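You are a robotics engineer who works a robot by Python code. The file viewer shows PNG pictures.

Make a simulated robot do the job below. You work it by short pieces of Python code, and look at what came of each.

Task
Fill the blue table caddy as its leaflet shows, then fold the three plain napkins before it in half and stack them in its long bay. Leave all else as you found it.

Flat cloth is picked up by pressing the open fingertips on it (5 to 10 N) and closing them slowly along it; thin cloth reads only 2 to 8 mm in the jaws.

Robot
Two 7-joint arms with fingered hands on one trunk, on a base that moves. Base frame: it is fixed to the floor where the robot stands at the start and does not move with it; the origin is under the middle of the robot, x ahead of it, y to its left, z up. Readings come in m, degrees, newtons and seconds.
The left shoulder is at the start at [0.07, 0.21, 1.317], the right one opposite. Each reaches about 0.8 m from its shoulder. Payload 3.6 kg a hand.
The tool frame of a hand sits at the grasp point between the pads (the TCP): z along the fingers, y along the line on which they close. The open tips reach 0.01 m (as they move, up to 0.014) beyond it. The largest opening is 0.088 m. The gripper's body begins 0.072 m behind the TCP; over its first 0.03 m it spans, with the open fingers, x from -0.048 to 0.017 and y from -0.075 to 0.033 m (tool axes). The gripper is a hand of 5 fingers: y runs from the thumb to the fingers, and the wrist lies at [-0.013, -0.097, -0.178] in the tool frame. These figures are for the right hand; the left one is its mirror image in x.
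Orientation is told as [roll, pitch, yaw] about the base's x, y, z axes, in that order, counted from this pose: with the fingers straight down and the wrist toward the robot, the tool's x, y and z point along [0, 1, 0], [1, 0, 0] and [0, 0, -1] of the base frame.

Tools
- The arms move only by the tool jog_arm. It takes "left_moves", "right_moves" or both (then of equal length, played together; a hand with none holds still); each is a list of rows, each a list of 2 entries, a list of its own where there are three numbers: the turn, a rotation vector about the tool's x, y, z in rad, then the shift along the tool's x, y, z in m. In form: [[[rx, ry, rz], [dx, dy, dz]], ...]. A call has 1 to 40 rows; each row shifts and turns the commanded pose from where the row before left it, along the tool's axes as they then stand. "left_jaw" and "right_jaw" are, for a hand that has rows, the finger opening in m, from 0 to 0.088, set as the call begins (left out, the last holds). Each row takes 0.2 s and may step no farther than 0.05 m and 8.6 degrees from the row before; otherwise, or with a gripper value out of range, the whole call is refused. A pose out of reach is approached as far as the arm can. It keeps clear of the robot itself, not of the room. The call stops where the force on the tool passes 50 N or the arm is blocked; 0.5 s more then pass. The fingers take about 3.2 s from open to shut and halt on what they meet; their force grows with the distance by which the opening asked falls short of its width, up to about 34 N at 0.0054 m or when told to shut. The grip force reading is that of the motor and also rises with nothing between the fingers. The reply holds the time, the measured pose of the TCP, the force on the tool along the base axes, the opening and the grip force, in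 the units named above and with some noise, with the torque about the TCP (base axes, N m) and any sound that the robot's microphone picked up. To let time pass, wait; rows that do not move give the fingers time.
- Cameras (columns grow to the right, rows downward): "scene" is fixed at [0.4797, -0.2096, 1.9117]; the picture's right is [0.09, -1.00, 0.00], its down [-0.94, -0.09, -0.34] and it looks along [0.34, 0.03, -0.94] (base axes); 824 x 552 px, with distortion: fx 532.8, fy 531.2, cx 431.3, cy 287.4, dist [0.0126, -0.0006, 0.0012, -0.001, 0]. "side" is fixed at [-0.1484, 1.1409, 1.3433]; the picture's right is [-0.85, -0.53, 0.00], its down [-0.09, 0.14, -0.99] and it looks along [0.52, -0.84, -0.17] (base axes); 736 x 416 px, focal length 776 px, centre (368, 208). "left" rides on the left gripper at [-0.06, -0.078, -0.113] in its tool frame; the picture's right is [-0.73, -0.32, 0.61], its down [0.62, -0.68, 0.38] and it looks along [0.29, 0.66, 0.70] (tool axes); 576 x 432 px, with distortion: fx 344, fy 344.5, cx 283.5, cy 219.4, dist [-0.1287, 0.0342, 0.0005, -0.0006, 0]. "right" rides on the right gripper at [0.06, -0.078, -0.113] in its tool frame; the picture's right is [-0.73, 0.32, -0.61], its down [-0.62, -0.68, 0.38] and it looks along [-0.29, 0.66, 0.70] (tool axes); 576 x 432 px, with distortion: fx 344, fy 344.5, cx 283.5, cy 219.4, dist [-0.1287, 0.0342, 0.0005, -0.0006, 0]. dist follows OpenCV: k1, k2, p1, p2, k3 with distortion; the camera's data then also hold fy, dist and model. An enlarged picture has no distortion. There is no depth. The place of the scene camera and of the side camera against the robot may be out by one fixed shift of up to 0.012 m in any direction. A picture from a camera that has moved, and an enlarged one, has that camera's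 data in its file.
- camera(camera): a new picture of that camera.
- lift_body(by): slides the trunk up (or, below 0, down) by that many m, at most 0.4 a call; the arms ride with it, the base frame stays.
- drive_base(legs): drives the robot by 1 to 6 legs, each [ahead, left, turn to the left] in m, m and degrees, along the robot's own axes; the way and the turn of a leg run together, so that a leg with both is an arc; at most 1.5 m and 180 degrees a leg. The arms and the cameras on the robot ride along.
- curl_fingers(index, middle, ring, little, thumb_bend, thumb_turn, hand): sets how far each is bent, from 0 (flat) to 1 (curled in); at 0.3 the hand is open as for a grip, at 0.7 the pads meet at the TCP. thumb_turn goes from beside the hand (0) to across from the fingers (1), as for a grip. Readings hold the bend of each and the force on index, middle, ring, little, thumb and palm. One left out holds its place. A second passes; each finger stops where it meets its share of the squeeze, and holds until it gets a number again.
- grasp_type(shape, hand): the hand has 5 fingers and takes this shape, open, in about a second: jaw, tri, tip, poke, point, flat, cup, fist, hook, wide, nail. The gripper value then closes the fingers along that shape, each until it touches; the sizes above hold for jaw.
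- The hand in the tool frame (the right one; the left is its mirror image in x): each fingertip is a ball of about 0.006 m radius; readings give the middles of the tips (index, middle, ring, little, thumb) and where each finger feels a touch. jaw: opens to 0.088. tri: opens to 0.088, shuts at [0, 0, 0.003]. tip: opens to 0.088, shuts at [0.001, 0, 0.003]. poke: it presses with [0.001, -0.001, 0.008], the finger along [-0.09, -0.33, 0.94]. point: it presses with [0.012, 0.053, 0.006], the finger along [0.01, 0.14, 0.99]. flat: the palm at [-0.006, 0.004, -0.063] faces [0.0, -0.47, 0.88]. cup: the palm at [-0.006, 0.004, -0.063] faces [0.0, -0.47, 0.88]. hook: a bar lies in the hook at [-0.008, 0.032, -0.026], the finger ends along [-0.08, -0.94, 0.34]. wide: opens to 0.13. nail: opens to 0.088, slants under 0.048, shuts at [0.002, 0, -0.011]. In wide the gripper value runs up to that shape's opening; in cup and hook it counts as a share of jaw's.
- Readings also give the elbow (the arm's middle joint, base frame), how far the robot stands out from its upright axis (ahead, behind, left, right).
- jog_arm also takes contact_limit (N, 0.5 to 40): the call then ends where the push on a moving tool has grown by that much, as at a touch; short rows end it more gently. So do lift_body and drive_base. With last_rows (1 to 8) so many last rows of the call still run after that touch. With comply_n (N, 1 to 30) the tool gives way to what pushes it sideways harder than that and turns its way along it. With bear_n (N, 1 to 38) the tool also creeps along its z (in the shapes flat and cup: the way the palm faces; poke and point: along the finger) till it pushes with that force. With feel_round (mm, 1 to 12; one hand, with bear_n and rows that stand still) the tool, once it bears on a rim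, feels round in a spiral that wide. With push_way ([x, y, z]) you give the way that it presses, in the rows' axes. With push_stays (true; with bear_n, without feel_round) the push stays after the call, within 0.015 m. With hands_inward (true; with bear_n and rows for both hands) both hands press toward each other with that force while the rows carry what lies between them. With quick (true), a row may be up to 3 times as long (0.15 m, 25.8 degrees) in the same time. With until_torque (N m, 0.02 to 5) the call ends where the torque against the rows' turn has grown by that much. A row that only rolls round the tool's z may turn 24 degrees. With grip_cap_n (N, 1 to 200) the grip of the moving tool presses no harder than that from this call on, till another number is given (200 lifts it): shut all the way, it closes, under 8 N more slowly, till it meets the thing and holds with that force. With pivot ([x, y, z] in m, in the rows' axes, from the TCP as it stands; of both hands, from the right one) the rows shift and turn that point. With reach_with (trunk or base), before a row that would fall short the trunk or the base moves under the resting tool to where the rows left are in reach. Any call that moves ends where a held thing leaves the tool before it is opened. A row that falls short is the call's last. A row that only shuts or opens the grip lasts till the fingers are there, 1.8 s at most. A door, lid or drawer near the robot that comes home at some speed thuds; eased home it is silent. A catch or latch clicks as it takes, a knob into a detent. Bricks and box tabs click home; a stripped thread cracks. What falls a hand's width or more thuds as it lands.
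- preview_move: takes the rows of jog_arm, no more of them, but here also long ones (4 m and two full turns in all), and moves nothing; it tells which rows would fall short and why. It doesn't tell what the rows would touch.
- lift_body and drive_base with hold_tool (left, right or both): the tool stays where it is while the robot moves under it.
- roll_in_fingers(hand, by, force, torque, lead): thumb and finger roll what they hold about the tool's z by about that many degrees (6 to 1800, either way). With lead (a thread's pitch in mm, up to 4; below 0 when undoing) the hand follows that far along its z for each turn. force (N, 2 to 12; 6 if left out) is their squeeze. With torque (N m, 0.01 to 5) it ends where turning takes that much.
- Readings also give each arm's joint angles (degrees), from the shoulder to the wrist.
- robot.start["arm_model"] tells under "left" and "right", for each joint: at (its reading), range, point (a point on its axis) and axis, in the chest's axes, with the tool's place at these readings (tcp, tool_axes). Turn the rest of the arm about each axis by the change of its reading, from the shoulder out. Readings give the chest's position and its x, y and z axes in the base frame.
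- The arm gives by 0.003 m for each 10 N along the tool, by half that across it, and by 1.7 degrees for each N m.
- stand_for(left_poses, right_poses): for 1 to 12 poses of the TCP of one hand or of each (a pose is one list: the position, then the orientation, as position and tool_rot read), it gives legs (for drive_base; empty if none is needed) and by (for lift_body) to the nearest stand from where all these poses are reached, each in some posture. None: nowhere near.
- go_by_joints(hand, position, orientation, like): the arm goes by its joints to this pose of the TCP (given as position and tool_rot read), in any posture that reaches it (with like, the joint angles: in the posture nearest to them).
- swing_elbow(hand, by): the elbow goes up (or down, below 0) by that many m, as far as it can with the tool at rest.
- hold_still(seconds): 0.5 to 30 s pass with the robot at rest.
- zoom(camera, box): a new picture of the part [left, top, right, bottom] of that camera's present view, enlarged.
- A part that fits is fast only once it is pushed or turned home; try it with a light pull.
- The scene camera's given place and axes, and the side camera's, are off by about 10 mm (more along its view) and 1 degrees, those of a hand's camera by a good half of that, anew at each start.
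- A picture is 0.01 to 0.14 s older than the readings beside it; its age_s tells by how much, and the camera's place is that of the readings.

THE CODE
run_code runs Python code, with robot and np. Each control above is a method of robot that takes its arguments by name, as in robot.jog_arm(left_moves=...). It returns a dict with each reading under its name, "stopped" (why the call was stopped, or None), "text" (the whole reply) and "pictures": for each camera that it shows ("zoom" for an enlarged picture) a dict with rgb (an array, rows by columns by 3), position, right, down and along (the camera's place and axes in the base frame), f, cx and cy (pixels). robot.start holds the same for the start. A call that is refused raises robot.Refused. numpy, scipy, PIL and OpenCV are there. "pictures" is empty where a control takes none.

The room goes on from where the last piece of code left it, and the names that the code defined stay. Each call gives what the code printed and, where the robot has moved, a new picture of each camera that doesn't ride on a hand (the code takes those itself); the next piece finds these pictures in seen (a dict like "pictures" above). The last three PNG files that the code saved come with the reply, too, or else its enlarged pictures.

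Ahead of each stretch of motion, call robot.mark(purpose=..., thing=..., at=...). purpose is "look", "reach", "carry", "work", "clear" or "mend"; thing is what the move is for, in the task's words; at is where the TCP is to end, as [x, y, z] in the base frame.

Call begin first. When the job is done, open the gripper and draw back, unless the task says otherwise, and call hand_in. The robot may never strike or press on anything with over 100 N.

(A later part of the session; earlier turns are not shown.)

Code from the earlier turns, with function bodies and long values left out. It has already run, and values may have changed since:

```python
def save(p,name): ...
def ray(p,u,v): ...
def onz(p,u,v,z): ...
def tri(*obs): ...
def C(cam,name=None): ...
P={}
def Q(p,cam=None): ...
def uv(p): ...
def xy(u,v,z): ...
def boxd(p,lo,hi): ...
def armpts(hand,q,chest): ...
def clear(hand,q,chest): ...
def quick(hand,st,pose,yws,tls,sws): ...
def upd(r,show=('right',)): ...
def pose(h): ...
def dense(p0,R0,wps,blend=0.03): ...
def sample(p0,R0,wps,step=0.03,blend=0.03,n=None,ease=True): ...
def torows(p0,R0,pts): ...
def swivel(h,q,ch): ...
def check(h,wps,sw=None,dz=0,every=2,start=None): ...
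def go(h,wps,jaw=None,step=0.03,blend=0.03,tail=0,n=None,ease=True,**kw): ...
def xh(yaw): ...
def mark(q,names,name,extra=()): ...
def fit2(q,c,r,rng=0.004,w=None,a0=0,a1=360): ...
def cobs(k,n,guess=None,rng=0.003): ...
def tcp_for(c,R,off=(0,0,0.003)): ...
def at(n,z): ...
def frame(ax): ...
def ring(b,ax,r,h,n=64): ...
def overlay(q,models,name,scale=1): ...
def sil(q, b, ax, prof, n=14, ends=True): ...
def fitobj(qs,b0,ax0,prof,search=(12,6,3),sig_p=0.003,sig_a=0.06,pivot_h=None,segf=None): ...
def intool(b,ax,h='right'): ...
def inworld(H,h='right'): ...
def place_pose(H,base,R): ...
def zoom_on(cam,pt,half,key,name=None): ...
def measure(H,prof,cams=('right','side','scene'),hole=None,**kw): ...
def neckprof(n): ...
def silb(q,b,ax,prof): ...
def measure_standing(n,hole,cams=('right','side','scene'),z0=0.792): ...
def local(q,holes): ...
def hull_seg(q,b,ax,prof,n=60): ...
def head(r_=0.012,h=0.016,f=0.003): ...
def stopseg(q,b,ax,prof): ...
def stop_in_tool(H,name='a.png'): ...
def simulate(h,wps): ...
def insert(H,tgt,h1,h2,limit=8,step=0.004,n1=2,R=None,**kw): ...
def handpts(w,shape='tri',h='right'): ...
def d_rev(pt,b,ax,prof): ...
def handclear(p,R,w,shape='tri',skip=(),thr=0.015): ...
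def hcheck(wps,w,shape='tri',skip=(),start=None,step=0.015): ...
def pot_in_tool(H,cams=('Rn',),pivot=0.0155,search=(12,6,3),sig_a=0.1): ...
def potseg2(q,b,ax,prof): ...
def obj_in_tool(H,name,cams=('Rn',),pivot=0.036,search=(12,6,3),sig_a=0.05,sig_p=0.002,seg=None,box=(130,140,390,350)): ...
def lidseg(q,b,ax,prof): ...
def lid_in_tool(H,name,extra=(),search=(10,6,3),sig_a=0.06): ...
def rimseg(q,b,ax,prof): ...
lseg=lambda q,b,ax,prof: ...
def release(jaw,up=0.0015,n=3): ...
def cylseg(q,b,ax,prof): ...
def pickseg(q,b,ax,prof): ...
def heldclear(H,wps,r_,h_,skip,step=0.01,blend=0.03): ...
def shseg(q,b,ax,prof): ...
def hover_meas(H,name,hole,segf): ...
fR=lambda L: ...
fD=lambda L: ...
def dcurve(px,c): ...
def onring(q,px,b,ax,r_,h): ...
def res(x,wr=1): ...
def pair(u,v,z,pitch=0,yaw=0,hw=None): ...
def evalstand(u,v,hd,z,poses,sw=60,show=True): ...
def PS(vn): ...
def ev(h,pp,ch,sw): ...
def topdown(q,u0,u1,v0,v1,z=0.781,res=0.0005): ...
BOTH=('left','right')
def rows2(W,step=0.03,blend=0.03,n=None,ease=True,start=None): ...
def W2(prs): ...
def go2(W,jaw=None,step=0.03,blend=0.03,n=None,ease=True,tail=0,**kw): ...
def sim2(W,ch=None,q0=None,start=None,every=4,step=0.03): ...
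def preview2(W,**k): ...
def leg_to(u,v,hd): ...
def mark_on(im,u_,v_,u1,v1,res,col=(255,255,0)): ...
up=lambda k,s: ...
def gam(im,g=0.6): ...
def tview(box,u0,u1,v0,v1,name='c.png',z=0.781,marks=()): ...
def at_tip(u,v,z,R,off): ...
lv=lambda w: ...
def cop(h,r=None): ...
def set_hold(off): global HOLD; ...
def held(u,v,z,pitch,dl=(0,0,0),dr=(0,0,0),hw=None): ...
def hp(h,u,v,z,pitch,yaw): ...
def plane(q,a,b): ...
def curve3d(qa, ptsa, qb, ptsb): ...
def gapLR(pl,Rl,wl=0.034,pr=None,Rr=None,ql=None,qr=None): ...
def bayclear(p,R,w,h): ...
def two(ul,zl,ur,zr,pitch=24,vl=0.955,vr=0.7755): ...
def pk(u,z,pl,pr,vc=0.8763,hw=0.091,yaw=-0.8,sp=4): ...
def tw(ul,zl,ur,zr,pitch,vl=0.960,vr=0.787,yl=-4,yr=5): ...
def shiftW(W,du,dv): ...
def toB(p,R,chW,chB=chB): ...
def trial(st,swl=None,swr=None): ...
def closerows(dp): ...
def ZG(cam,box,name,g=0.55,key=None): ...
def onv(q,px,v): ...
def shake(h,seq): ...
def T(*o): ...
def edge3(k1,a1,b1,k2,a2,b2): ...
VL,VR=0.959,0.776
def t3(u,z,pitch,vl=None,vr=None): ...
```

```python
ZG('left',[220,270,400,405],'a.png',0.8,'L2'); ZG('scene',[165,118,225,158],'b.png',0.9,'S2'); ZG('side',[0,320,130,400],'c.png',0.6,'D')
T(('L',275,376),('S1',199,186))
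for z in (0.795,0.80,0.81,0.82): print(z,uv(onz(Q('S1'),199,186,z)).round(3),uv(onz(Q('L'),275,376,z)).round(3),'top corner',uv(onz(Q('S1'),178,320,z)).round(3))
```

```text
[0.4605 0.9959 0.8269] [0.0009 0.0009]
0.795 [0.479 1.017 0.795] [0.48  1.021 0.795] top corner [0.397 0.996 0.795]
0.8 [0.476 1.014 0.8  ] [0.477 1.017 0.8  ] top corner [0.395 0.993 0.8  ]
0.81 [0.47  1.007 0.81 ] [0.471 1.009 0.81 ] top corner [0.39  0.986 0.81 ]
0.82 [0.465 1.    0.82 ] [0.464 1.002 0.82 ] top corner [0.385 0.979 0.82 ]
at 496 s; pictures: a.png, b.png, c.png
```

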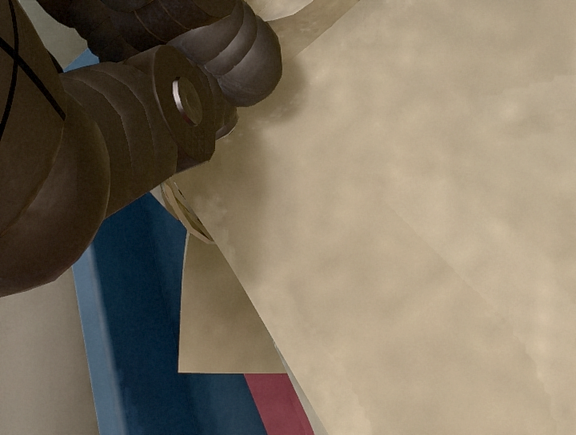

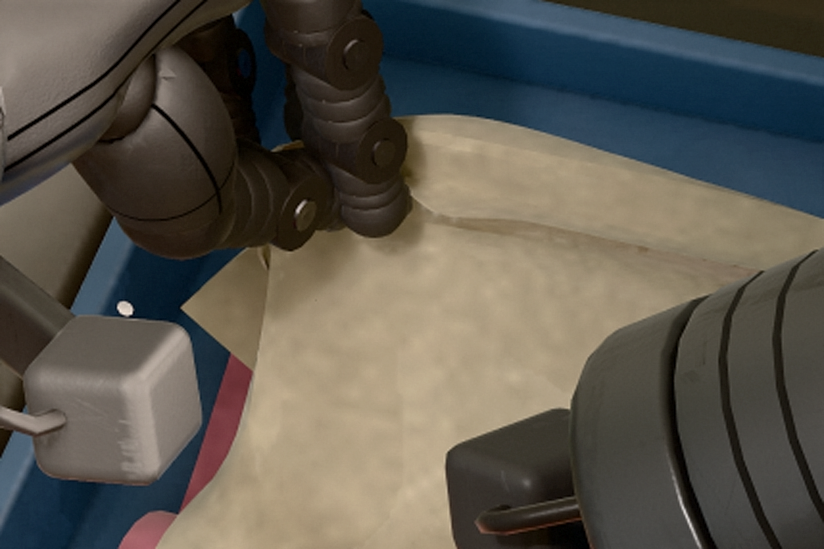

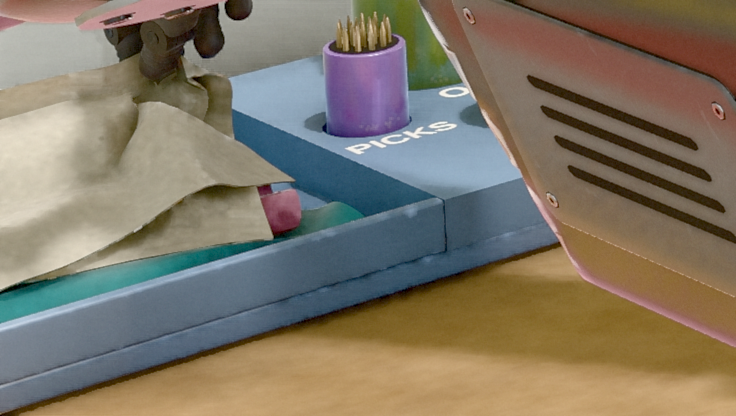

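```python
import linecache,re
ks=sorted([k for k in linecache.cache if re.fullmatch(r'code\d+',k)],key=lambda k:int(k[4:]))
print(len(ks),ks[-3:])
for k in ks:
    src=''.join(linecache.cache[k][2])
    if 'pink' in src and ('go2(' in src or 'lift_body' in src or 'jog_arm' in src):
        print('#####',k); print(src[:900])
```

```text
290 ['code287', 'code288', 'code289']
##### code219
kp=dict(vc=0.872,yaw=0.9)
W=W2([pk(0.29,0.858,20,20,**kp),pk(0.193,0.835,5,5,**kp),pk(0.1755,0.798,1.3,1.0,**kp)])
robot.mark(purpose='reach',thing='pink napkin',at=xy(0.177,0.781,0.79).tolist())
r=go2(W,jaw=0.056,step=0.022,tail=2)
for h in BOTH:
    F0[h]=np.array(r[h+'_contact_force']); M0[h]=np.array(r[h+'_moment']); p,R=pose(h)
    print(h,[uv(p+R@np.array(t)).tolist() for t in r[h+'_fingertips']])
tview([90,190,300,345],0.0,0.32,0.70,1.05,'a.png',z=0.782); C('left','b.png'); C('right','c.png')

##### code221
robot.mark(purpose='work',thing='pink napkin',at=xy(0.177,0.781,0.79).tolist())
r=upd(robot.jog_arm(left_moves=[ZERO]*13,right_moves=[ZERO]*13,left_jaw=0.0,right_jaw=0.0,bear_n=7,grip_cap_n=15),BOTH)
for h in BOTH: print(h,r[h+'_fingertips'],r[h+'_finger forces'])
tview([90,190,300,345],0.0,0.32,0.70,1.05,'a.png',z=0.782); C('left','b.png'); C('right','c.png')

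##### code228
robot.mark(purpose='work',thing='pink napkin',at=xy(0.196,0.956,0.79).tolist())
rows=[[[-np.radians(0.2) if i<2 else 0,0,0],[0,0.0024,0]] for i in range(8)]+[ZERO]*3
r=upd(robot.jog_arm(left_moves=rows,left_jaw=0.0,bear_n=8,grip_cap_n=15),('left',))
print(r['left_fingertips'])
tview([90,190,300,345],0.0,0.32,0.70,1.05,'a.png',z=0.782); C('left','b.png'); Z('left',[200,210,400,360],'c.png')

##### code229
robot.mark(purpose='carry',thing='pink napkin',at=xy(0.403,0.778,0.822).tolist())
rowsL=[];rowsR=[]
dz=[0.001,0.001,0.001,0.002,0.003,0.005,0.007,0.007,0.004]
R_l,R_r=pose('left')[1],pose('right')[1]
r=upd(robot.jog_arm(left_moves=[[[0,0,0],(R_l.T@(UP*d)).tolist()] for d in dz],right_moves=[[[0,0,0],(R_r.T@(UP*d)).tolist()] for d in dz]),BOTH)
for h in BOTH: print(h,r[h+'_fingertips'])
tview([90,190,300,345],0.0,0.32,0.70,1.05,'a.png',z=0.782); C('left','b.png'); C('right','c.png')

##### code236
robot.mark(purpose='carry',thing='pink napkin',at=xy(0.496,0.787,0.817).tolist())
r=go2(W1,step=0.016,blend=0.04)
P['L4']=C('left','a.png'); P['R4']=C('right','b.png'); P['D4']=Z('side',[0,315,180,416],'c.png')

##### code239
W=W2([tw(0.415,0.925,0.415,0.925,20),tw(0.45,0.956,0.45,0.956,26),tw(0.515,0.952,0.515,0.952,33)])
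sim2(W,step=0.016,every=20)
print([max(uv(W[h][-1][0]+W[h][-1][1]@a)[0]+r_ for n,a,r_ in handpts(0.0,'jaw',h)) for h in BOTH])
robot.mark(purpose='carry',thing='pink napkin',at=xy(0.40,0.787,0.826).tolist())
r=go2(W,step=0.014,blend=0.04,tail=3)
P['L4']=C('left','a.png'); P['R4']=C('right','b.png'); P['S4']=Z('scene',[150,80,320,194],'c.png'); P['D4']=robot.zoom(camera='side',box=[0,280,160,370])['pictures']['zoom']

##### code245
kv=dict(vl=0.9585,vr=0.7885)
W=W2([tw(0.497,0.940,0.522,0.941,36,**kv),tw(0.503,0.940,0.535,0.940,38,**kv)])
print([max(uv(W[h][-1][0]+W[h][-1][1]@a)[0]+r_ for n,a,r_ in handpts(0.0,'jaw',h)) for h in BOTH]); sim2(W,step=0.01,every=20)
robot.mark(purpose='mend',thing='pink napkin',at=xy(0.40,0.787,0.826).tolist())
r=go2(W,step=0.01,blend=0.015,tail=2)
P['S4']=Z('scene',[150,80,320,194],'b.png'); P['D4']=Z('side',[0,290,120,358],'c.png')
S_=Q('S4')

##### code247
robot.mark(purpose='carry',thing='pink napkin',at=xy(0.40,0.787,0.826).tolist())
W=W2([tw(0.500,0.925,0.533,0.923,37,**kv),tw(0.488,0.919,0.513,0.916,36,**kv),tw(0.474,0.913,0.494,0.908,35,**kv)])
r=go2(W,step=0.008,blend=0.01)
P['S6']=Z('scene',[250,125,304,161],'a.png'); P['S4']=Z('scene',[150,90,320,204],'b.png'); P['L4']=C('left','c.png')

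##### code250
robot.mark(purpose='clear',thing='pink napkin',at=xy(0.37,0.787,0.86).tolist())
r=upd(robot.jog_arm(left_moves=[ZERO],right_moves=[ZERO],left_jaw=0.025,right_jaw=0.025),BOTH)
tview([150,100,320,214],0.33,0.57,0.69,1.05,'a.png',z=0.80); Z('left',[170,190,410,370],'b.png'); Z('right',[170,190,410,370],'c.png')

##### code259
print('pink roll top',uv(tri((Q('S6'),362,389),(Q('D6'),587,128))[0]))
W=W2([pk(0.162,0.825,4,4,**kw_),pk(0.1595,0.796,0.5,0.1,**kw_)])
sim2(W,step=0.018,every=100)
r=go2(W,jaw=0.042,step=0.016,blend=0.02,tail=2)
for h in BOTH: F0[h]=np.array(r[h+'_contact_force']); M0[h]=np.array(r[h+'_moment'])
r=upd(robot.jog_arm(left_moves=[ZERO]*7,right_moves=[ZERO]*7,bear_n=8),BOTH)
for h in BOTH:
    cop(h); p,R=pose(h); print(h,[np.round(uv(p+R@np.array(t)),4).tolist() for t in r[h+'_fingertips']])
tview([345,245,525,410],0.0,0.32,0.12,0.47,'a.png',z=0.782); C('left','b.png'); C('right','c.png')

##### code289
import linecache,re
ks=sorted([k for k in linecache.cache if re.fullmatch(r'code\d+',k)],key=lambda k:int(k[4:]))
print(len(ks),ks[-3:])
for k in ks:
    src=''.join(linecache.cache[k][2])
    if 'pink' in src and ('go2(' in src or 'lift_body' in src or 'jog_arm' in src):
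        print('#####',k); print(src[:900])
at 496 s; pictures: none, as the robot has not moved
```

```python
W=W2([t3(0.464,0.893,17),t3(0.474,0.932,26),t3(0.505,0.948,34,0.962,0.779)])
sim2(W,step=0.014,every=3)
print([max(uv(W[h][-1][0]+W[h][-1][1]@a)[0]+r_ for n,a,r_ in handpts(0.0,'jaw',h)) for h in BOTH])
rows,_=rows2(W,step=0.014); txt=robot.preview_move(left_moves=rows['left'],right_moves=rows['right'])['text']; print(txt[:200])
if txt.startswith('every row'):
    robot.mark(purpose='mend',thing='white napkin',at=xy(0.505,0.779,0.948).tolist())
    r=go2(W,step=0.012,blend=0.03,tail=2)
    ZG('scene',[135,80,325,207],'a.png',0.8,'S4'); ZG('left',[0,0,576,432],'b.png',0.7,'L4'); ZG('right',[0,0,576,432],'c.png',0.7,'R4')
    P['D4']=robot.zoom(camera='side',box=[0,280,160,370])['pictures']['zoom']
```

```text
0 | l [0.48, 0.96, 0.86] e0.000 [67, 18, -70, 63, 30, -55, 50] sw68 wall0.12 sh0.39 | r [0.48, 0.78, 0.86] e0.000 [53, 8, -38, 61, 15, -60, 27] sw35 wall0.12 sh0.19 gap0.027
 3 | l [0.47, 0.96, 0.89] e0.000 [66, 23, -69, 74, 24, -57, 56] sw68 wall0.14 sh0.39 | r [0.47, 0.78, 0.89] e0.000 [50, 11, -37, 73, 11, -62, 30] sw35 wall0.14 sh0.19 gap0.027
 6 | l [0.47, 0.96, 0.93] e0.000 [66, 25, -69, 79, 16, -56, 60] sw68 wall0.14 sh0.38 | r [0.47, 0.78, 0.93] e0.000 [49, 13, -37, 78, 7, -58, 33] sw35 wall0.14 sh0.19 gap0.029
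 9 | l [0.5, 0.96, 0.95] e0.000 [66, 23, -68, 75, 7, -50, 64] sw67 wall0.13 sh0.39 | r [0.5, 0.78, 0.95] e0.000 [51, 11, -36, 74, 1, -49, 36] sw34 wall0.13 sh0.19 gap0.030
10 | l [0.5, 0.96, 0.95] e0.000 [66, 23, -68, 74, 6, -49, 65] sw67 wall0.12 sh0.39 | r [0.51, 0.78, 0.95] e0.000 [51, 11, -36, 73, 0, -48, 36] sw34 wall0.12 sh0.19 gap0.030
[np.float64(0.5212326412261487), np.float64(0.5216083372945963)]
every row is in reach
left fingertips at the last pose, as now bent (base frame): [[1.22, 0.424, 0.944], [1.233, 0.436, 0.95], [1.228, 0.451, 0.946], [1.225, 0.465, 0.956], [1.221, 0.432, 0.946]]
righ
left uvz [0.505  0.9621 0.947 ] rot [0.1, -33.6, -10.8] F [0.1, -0.1, -1.7] w 0.0022 g 14.6 q [65.9, 23.3, -67.3, 74.8, 6.6, -49.5, 64.2] elbow [0.103 1.177 1.027]
right uvz [0.5051 0.7792 0.9483] rot [0.1, -33.9, -3.8] F [0.0, 2.0, 0.5] w 0.0 g 14.6 q [50.6, 10.4, -35.6, 73.6, -0.4, -48.5, 35.5] elbow [0.076 0.622 0.961]
["left joints allow a turn about the tool's z of: [40.0, -90.0]", "right joints allow a turn about the tool's z of: [90.0, -90.0]"]
   left err mm [ 0.   0.1 -1. ] deg 0.4 sw 67
   right err mm [0.1 0.2 0.3] deg 0.1 sw 34
   chest [-0.2375  0.8743  1.136 ]
at 500 s; pictures: scene, side, a.png, b.png, c.png
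```

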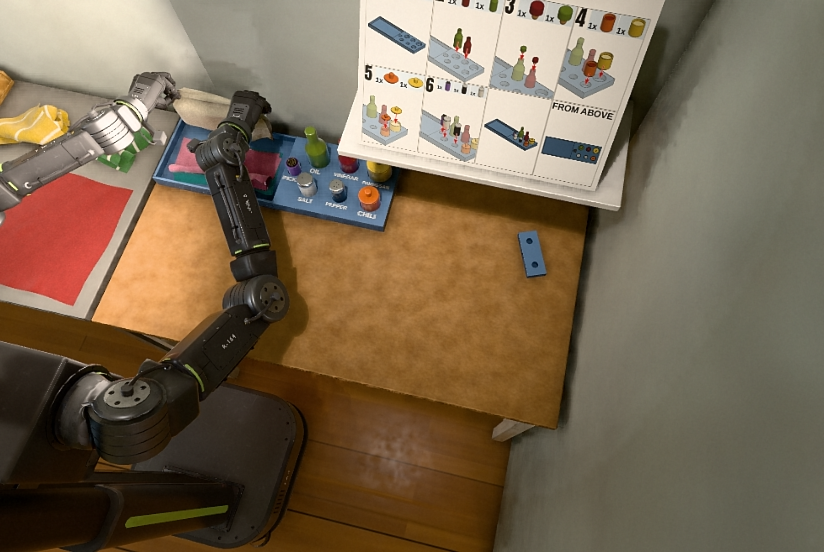

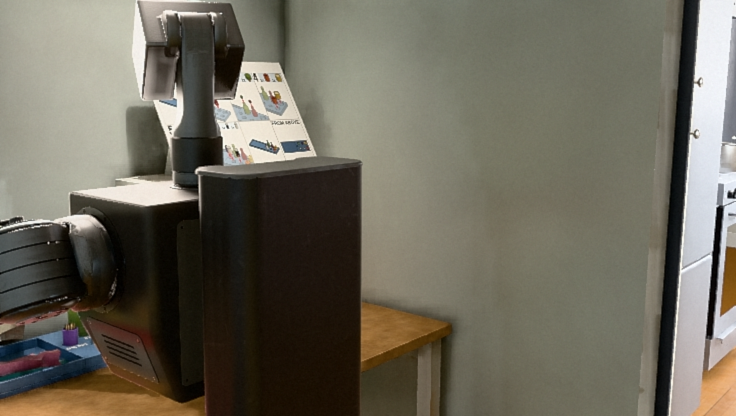

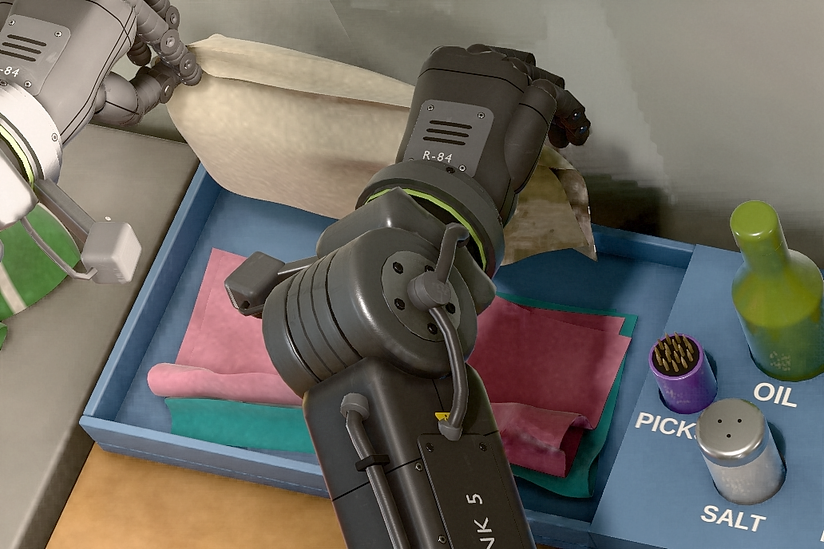

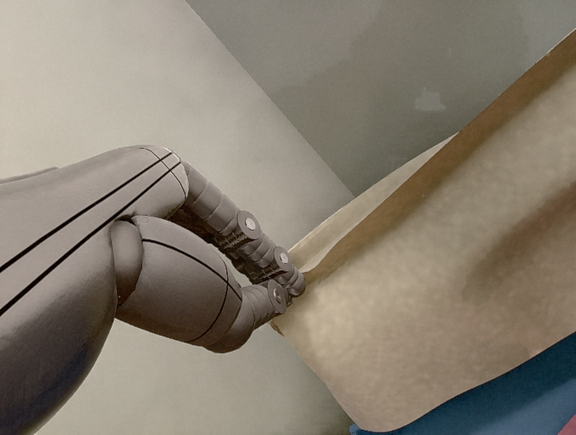

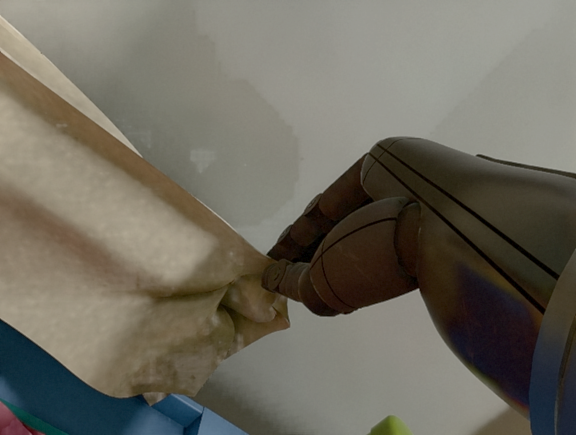

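```python
ZG('side',[0,305,110,400],'a.png',0.6,'D5'); ZG('scene',[160,135,220,185],'b.png',0.8,'S5'); ZG('scene',[235,120,295,200],'c.png',0.6,'S6')
```

```text
at 500 s; pictures: a.png, b.png, c.png
```

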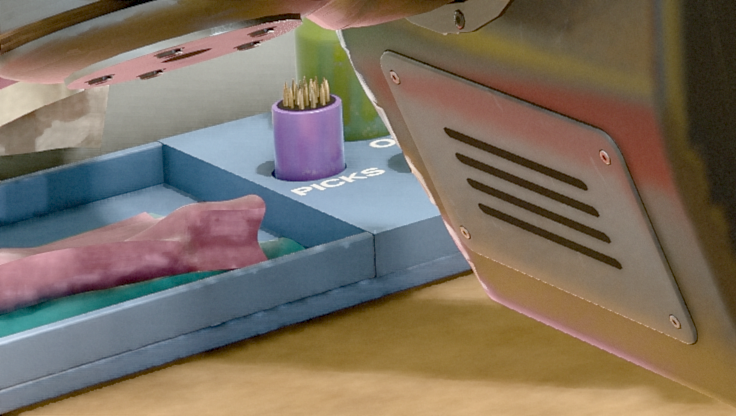

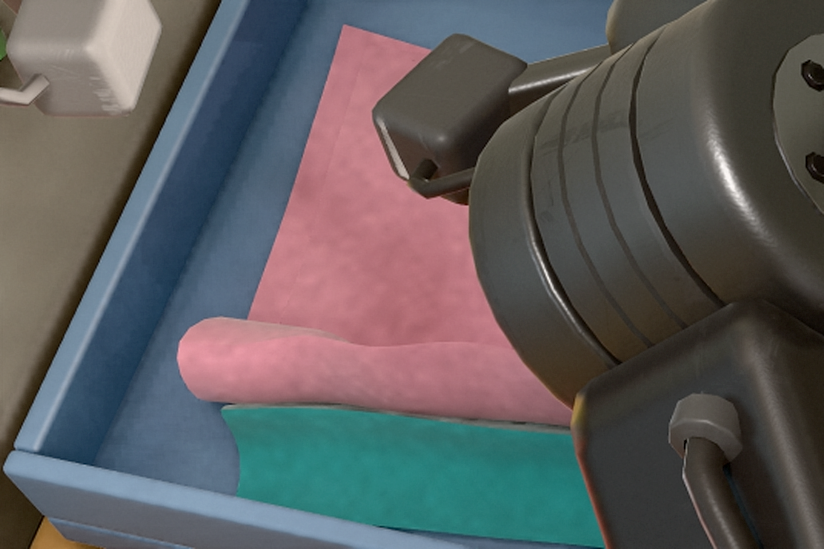

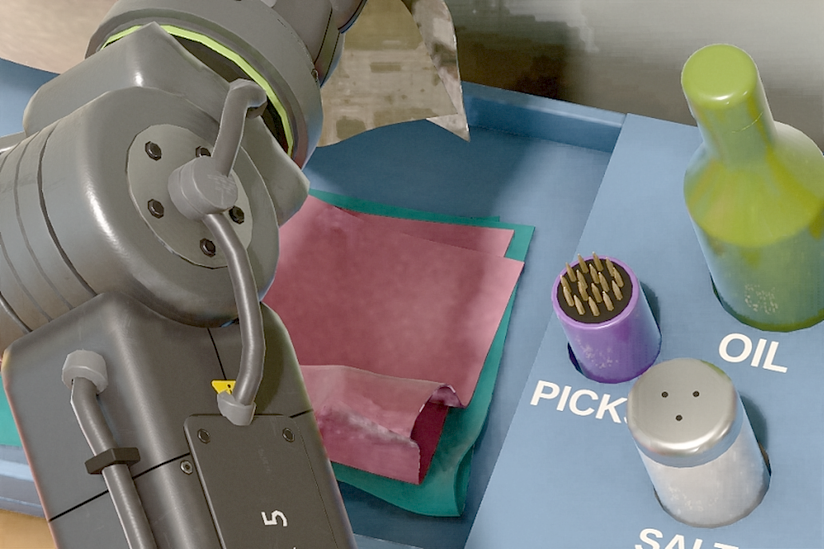

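```python
print('farR');T(('S6',470,140),('D5',103,146))
print('pink roll');T(('S6',440,384),('D5',258,196)); T(('S6',418,484),('D5',268,262))
ZG('right',[100,250,340,430],'a.png',0.6,'R5'); ZG('scene',[240,105,285,145],'b.png',0.6,'S7'); ZG('scene',[165,82,235,132],'c.png',0.8,'S8')
```

```text
farR
[0.5124 0.7719 0.8279] [0.0006 0.0006]
pink roll
[0.4176 0.7513 0.8219] [0.0025 0.0025]
[0.3923 0.7593 0.7983] [0.0003 0.0003]
at 500 s; pictures: a.png, b.png, c.png
```

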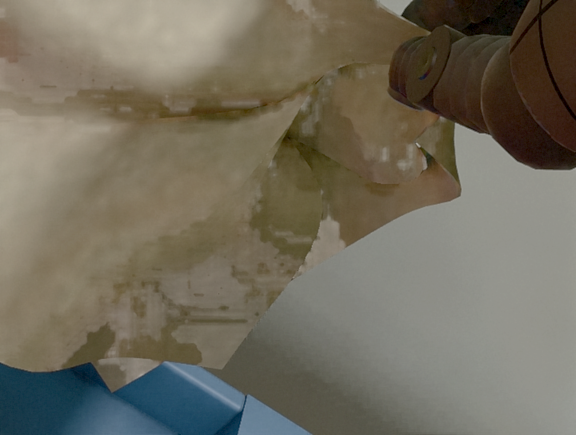

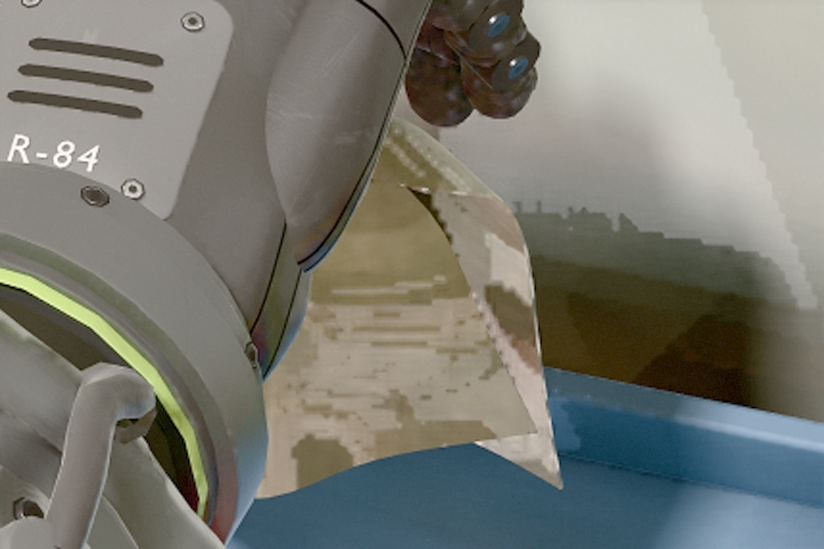

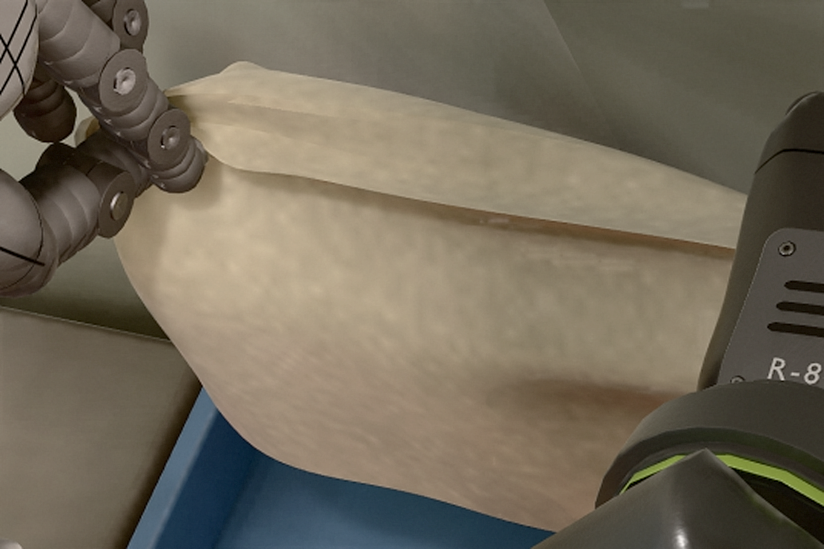

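```python
print('nearR');T(('S7',538,431),('R5',222,370))
print('farR');T(('S7',563,490),('R5',113,391))
print('near bottom edge from side & scene')
save(P['D4'],'a.png')
for px in [(265,452),(330,476),(400,490),(480,512),(550,532)]:
    print(px,[uv(onz(Q('S8'),*px,z)).round(3).tolist() for z in (0.825,0.84)])
for px in [(375,431),(420,420),(480,390),(530,360),(574,333)]:
    print(px,[uv(onz(Q('L4'),*px,z)).round(3).tolist() for z in (0.825,0.84)])
for px in [(2,322),(50,360),(100,392),(130,396)]:
    print(px,[uv(onz(Q('R4'),*px,z)).round(3).tolist() for z in (0.825,0.84,0.85)])
for px in [(262,497),(330,472),(400,455),(470,443)]:
    print(px,[uv(onz(Q('S7'),*px,z)).round(3).tolist() for z in (0.825,0.84,0.85)])
```

```text
nearR
[0.5011 0.7627 0.862 ] [0.0005 0.0005]
farR
[0.5125 0.7722 0.827 ] [0. 0.]
near bottom edge from side & scene
(265, 452) [[0.513, 0.995, 0.825], [0.504, 0.985, 0.84]]
(330, 476) [[0.511, 0.979, 0.825], [0.502, 0.969, 0.84]]
(400, 490) [[0.511, 0.962, 0.825], [0.502, 0.952, 0.84]]
(480, 512) [[0.509, 0.943, 0.825], [0.5, 0.933, 0.84]]
(550, 532) [[0.508, 0.926, 0.825], [0.499, 0.916, 0.84]]
(375, 431) [[0.522, 1.0, 0.825], [0.51, 0.992, 0.84]]
(420, 420) [[0.514, 0.97, 0.825], [0.502, 0.965, 0.84]]
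(480, 390) [[0.511, 0.932, 0.825], [0.5, 0.93, 0.84]]
(530, 360) [[0.512, 0.902, 0.825], [0.5, 0.903, 0.84]]
(574, 333) [[0.512, 0.877, 0.825], [0.501, 0.88, 0.84]]
(2, 322) [[0.511, 0.864, 0.825], [0.499, 0.861, 0.84], [0.491, 0.859, 0.85]]
(50, 360) [[0.507, 0.833, 0.825], [0.495, 0.833, 0.84], [0.487, 0.832, 0.85]]
(100, 392) [[0.506, 0.801, 0.825], [0.494, 0.804, 0.84], [0.486, 0.805, 0.85]]
(130, 396) [[0.513, 0.785, 0.825], [0.5, 0.789, 0.84], [0.492, 0.791, 0.85]]
(262, 497) [[0.5, 0.824, 0.825], [0.491, 0.816, 0.84], [0.485, 0.811, 0.85]]
(330, 472) [[0.508, 0.815, 0.825], [0.499, 0.807, 0.84], [0.493, 0.801, 0.85]]
(400, 455) [[0.514, 0.804, 0.825], [0.505, 0.796, 0.84], [0.499, 0.791, 0.85]]
(470, 443) [[0.519, 0.792, 0.825], [0.51, 0.785, 0.84], [0.504, 0.78, 0.85]]
at 500 s; pictures: a.png
```

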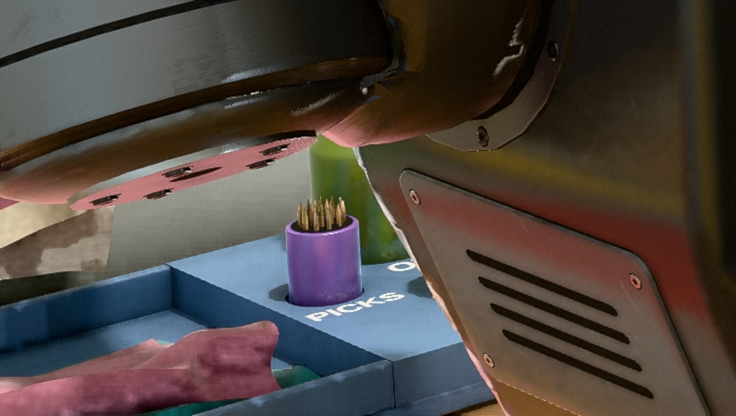

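```python
kv=dict(vl=0.9595,vr=0.7765,yl=-3,yr=4)
W=W2([tw(0.502,0.929,0.500,0.929,34,**kv),tw(0.492,0.918,0.488,0.918,34,**kv),tw(0.467,0.912,0.464,0.911,34,**kv)])
robot.mark(purpose='carry',thing='white napkin',at=xy(0.393,0.7765,0.822).tolist())
r=go2(W,step=0.008,blend=0.012)
ZG('scene',[135,90,325,217],'a.png',0.8,'S4'); ZG('left',[0,0,576,432],'b.png',0.7,'L4'); ZG('scene',[240,120,294,160],'c.png',0.6,'S6')
P['R4']=C('right'); P['D4']=robot.zoom(camera='side',box=[0,310,130,390])['pictures']['zoom']
```

```text
left uvz [0.4674 0.9592 0.9129] rot [-0.3, -34.3, -10.5] F [0.7, 0.0, -1.2] w 0.0022 g 14.4 q [59.9, 26.9, -68.3, 84.2, -0.6, -53.0, 70.6] elbow [0.085 1.195 1.002]
right uvz [0.4641 0.7758 0.9111] rot [0.1, -33.9, -3.8] F [0.0, 2.0, 0.2] w 0.0 g 14.4 q [41.6, 14.0, -36.3, 84.2, -4.5, -50.0, 39.3] elbow [0.043 0.603 0.926]
["left joints allow a turn about the tool's z of: [50.0, -70.0]", "right joints allow a turn about the tool's z of: [70.0, -120.0]"]
   left err mm [ 0.4 -0.3  0.9] deg 0.4 sw 67
   right err mm [ 0.1 -0.7  0.1] deg 0.1 sw 34
   chest [-0.2379  0.8743  1.1356]
at 503 s; pictures: scene, side, a.png, b.png, c.png
```

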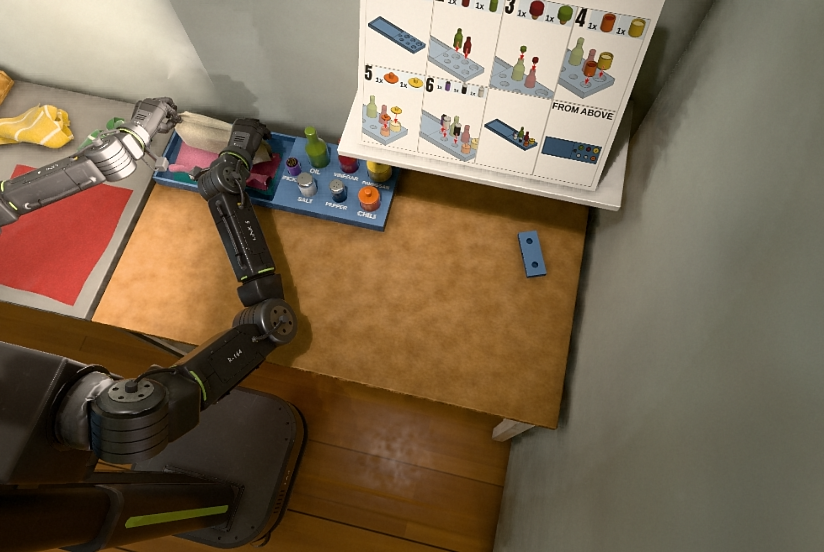

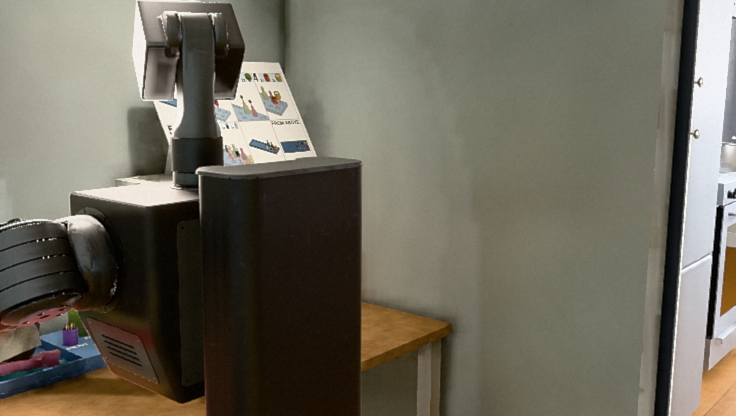

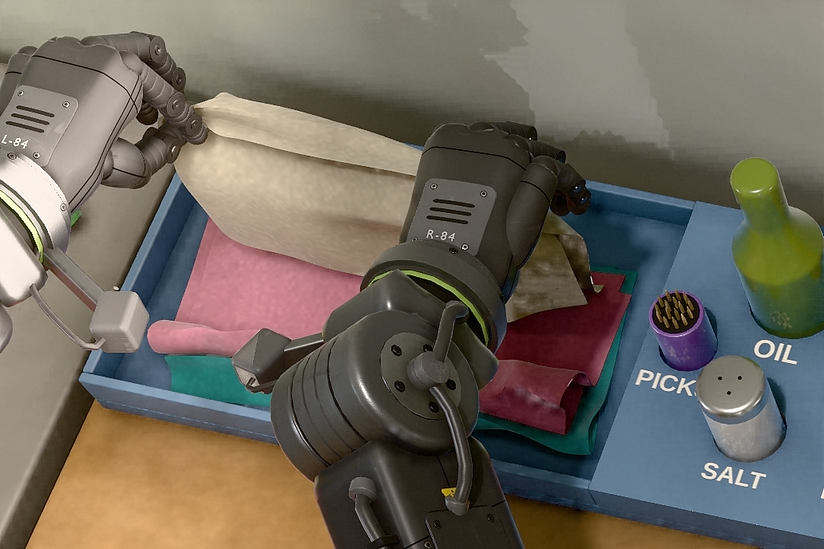

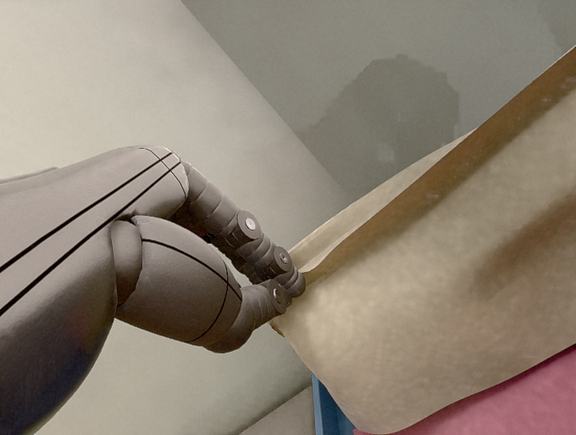

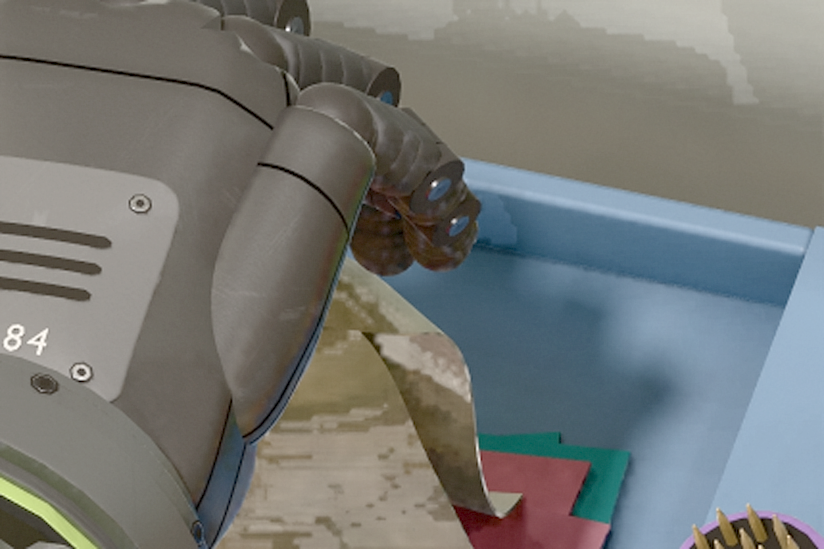

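```python
print('farR',uv(onz(Q('S6'),522,494,0.801)).round(3))
for px in [(225,236),(260,250),(320,265),(362,276),(510,322)]: print(px,[uv(onz(Q('S4'),*px,z)).round(3).tolist() for z in (0.802,0.815)])
save(P['D4'],'a.png'); save(P['R4'],'b.png'); ZG('scene',[165,100,235,160],'c.png',0.8,'S8')
```

```text
farR [0.487 0.767 0.801]
(225, 236) [[0.469, 0.988, 0.802], [0.462, 0.979, 0.815]]
(260, 250) [[0.464, 0.965, 0.802], [0.457, 0.957, 0.815]]
(320, 265) [[0.463, 0.928, 0.802], [0.456, 0.92, 0.815]]
(362, 276) [[0.461, 0.902, 0.802], [0.454, 0.895, 0.815]]
(510, 322) [[0.452, 0.811, 0.802], [0.445, 0.804, 0.815]]
at 503 s; pictures: a.png, b.png, c.png
```

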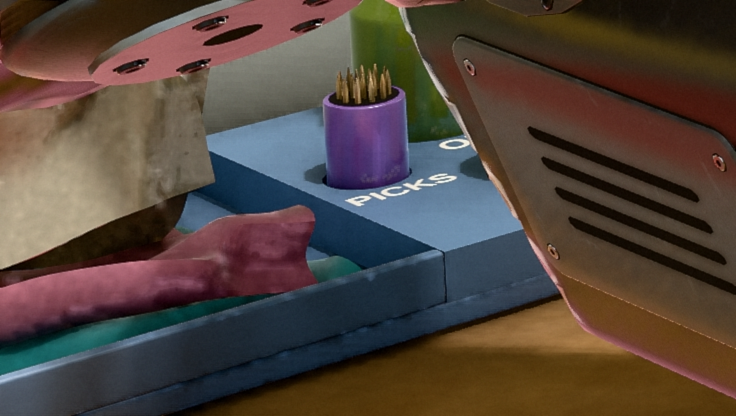

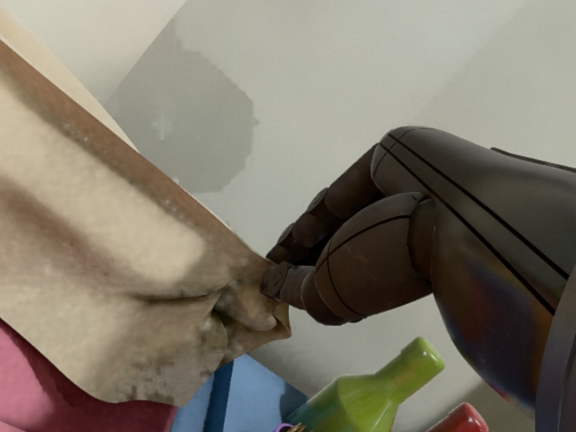

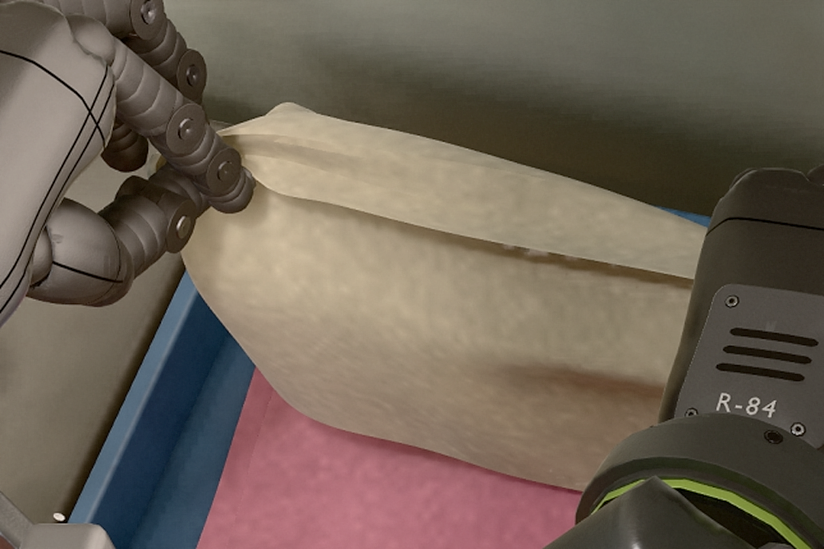

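```python
curve3d(Q('D4'),[(2,268),(60,247),(120,222),(170,198),(214,181)],Q('S4'),[(240,243),(320,265),(362,276),(440,300),(510,322),(545,312),(586,303)])
print()
curve3d(Q('D4'),[(2,268),(60,247),(120,222),(170,198),(214,181)],Q('R4'),[(0,320),(50,365),(90,395),(110,403),(150,402),(185,407)])
print()
curve3d(Q('S8'),[(300,412),(350,433),(420,450),(500,472),(580,491)],Q('L4'),[(375,433),(400,428),(450,404),(500,380),(540,360),(575,343)])
```

```text
(2, 268) [0.449  0.8486 0.8163] 0.0001 [436. 299.]
(60, 247) [0.4453 0.8289 0.8197] 0.0001 [465. 308.]
(120, 222) [0.4405 0.8087 0.8248] 0.0 [494. 317.]
(170, 198) [0.4442 0.7877 0.8276] 0.0 [531. 316.]
(214, 181) [0.4609 0.7623 0.8237] 0.0004 [586. 303.]

(2, 268) [0.4478 0.8492 0.8169] 0.0001 [  9. 328.]
(60, 247) [0.4418 0.8306 0.8211] 0.0 [ 41. 357.]
(120, 222) [0.4355 0.8111 0.8267] 0.0 [ 79. 387.]
(170, 198) [0.4404 0.7895 0.8289] 0.0 [129. 403.]
(214, 181) [0.4582 0.7634 0.8245] 0.0 [181. 406.]

(300, 412) [0.4579 0.973  0.8194] 0.0 [390. 430.]
(350, 433) [0.4536 0.9562 0.8216] 0.0 [418. 419.]
(420, 450) [0.4547 0.9385 0.8183] 0.0001 [453. 403.]
(500, 472) [0.4533 0.9156 0.818 ] 0.0 [499. 381.]
(580, 491) [0.4539 0.8944 0.8155] 0.0 [544. 358.]
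at 503 s; pictures: none, as the robot has not moved
```

```python
kv=dict(vl=0.9585,vr=0.7755,yl=-3,yr=4)
W=W2([tw(0.490,0.909,0.492,0.908,35,**kv),tw(0.506,0.902,0.512,0.901,36,**kv)])
r=go2(W,step=0.008,blend=0.012,tail=1)
ZG('scene',[135,90,325,217],'a.png',0.8,'S4'); ZG('side',[0,310,130,390],'b.png',0.6,'D4'); ZG('scene',[245,115,299,155],'c.png',0.6,'S6')
P['R4']=C('right'); P['L4']=C('left')
```

```text
left uvz [0.5052 0.9585 0.9014] rot [0.4, -35.8, -10.5] F [0.0, 0.1, -1.7] w 0.0022 g 15.2 q [60.9, 21.3, -67.7, 71.0, -3.8, -45.4, 71.0] elbow [0.096 1.167 1.002]
right uvz [0.5123 0.7758 0.9006] rot [-0.6, -35.9, -3.4] F [0.1, 2.2, 0.1] w 0.0 g 14.8 q [47.3, 9.4, -36.0, 67.5, -7.1, -39.0, 39.8] elbow [0.066 0.627 0.946]
["left joints allow a turn about the tool's z of: [90.0, -80.0]", "right joints allow a turn about the tool's z of: [80.0, -30.0]"]
   left err mm [-0.8  0.  -0.6] deg 0.6 sw 66
   right err mm [ 0.3  0.3 -0.4] deg 0.5 sw 33
   chest [-0.2376  0.8743  1.1356]
at 506 s; pictures: scene, side, a.png, b.png, c.png
```

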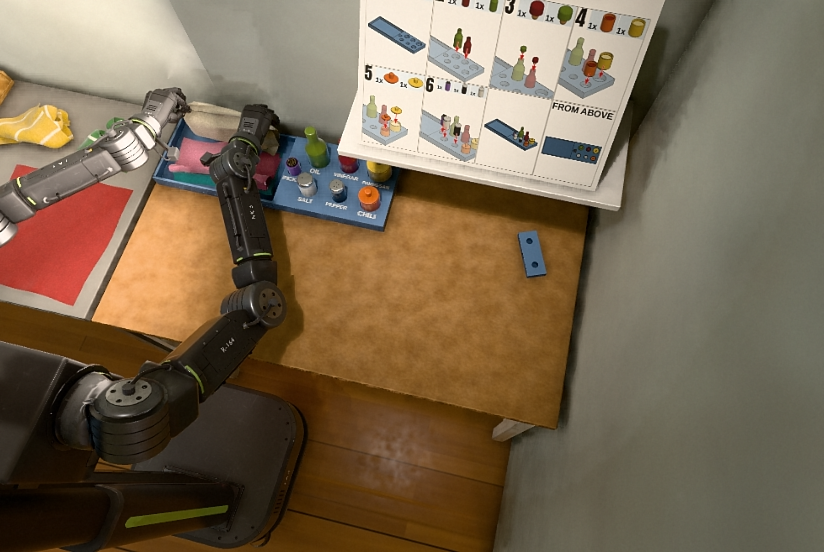

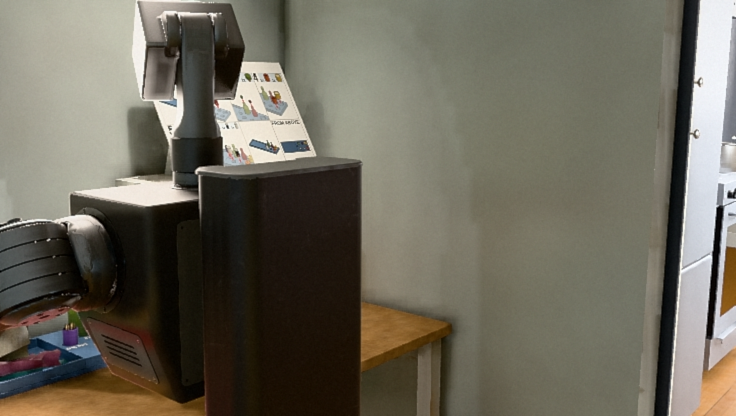

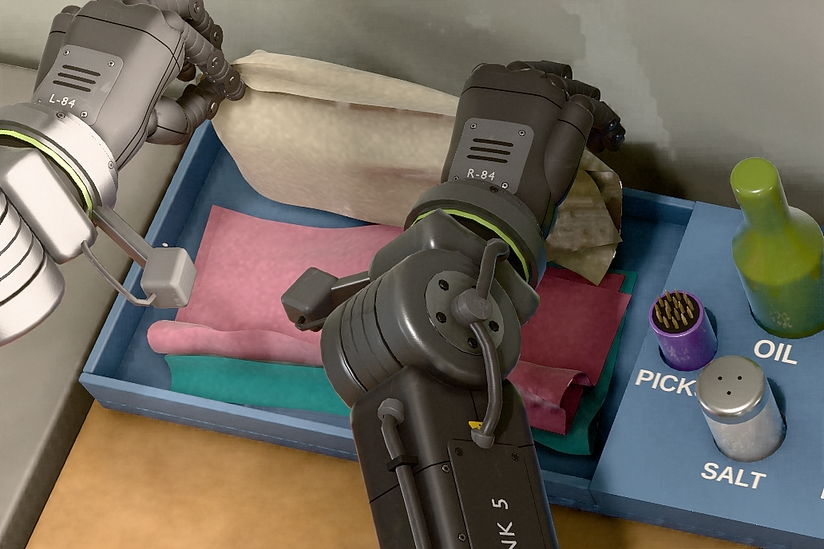

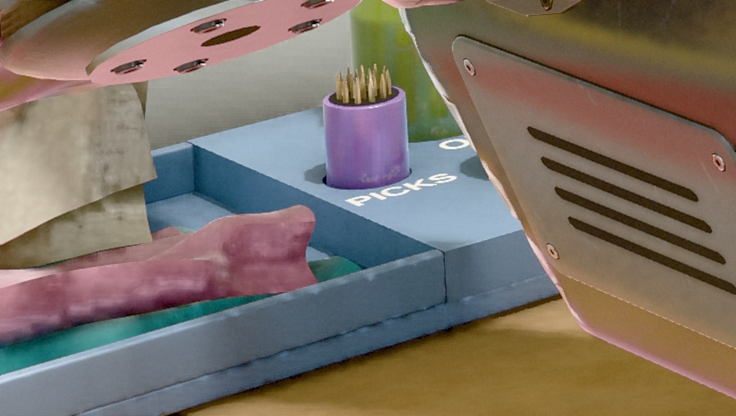

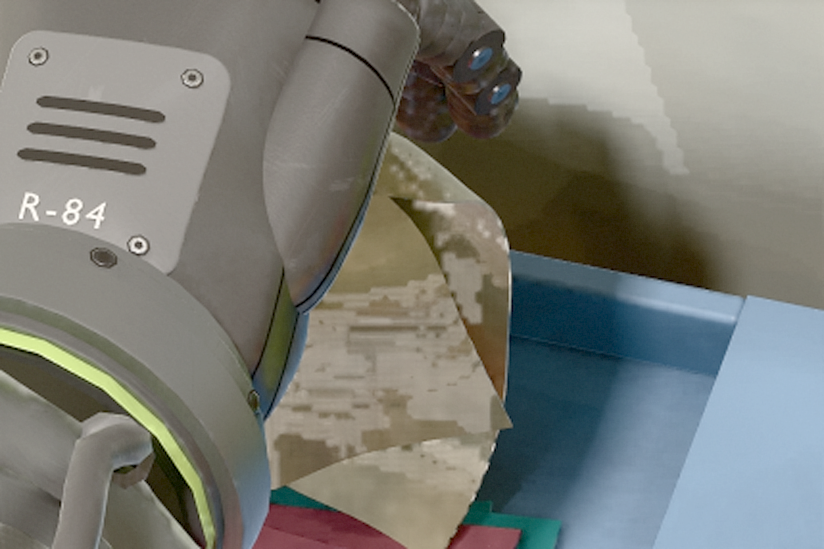

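```python
W=W2([tw(0.510,0.922,0.520,0.924,37,**kv),tw(0.516,0.928,0.532,0.930,38,**kv)])
print([max(uv(W[h][-1][0]+W[h][-1][1]@a)[0]+r_ for n,a,r_ in handpts(0.0,'jaw',h)) for h in BOTH])
robot.mark(purpose='mend',thing='white napkin',at=xy(0.532,0.7755,0.930).tolist())
r=go2(W,step=0.009,blend=0.012,tail=2)
ZG('scene',[135,80,325,207],'a.png',0.8,'S4'); ZG('side',[0,300,130,380],'b.png',0.6,'D4'); ZG('scene',[245,110,299,150],'c.png',0.6,'S6')
P['R4']=C('right'); P['L4']=C('left')
```

```text
[np.float64(0.530342761535362), np.float64(0.5467374168885475)]
left uvz [0.5164 0.9585 0.9288] rot [-0.3, -37.9, -10.7] F [-0.3, -0.7, -2.3] w 0.0022 g 15.2 q [63.7, 21.4, -68.1, 70.4, -2.9, -44.2, 71.2] elbow [0.102 1.167 1.014]
right uvz [0.5318 0.7761 0.9301] rot [0.5, -38.1, -4.0] F [-0.1, 2.0, 0.1] w 0.0 g 15.2 q [51.4, 8.1, -35.2, 63.5, -6.0, -37.0, 39.0] elbow [0.079 0.634 0.963]
["left joints allow a turn about the tool's z of: [90.0, -80.0]", "right joints allow a turn about the tool's z of: [70.0, -30.0]"]
   left err mm [0.4 0.  0.8] deg 0.3 sw 67
   right err mm [-0.2  0.6  0.1] deg 0.4 sw 32
   chest [-0.2375  0.8744  1.1353]
at 508 s; pictures: scene, side, a.png, b.png, c.png
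```

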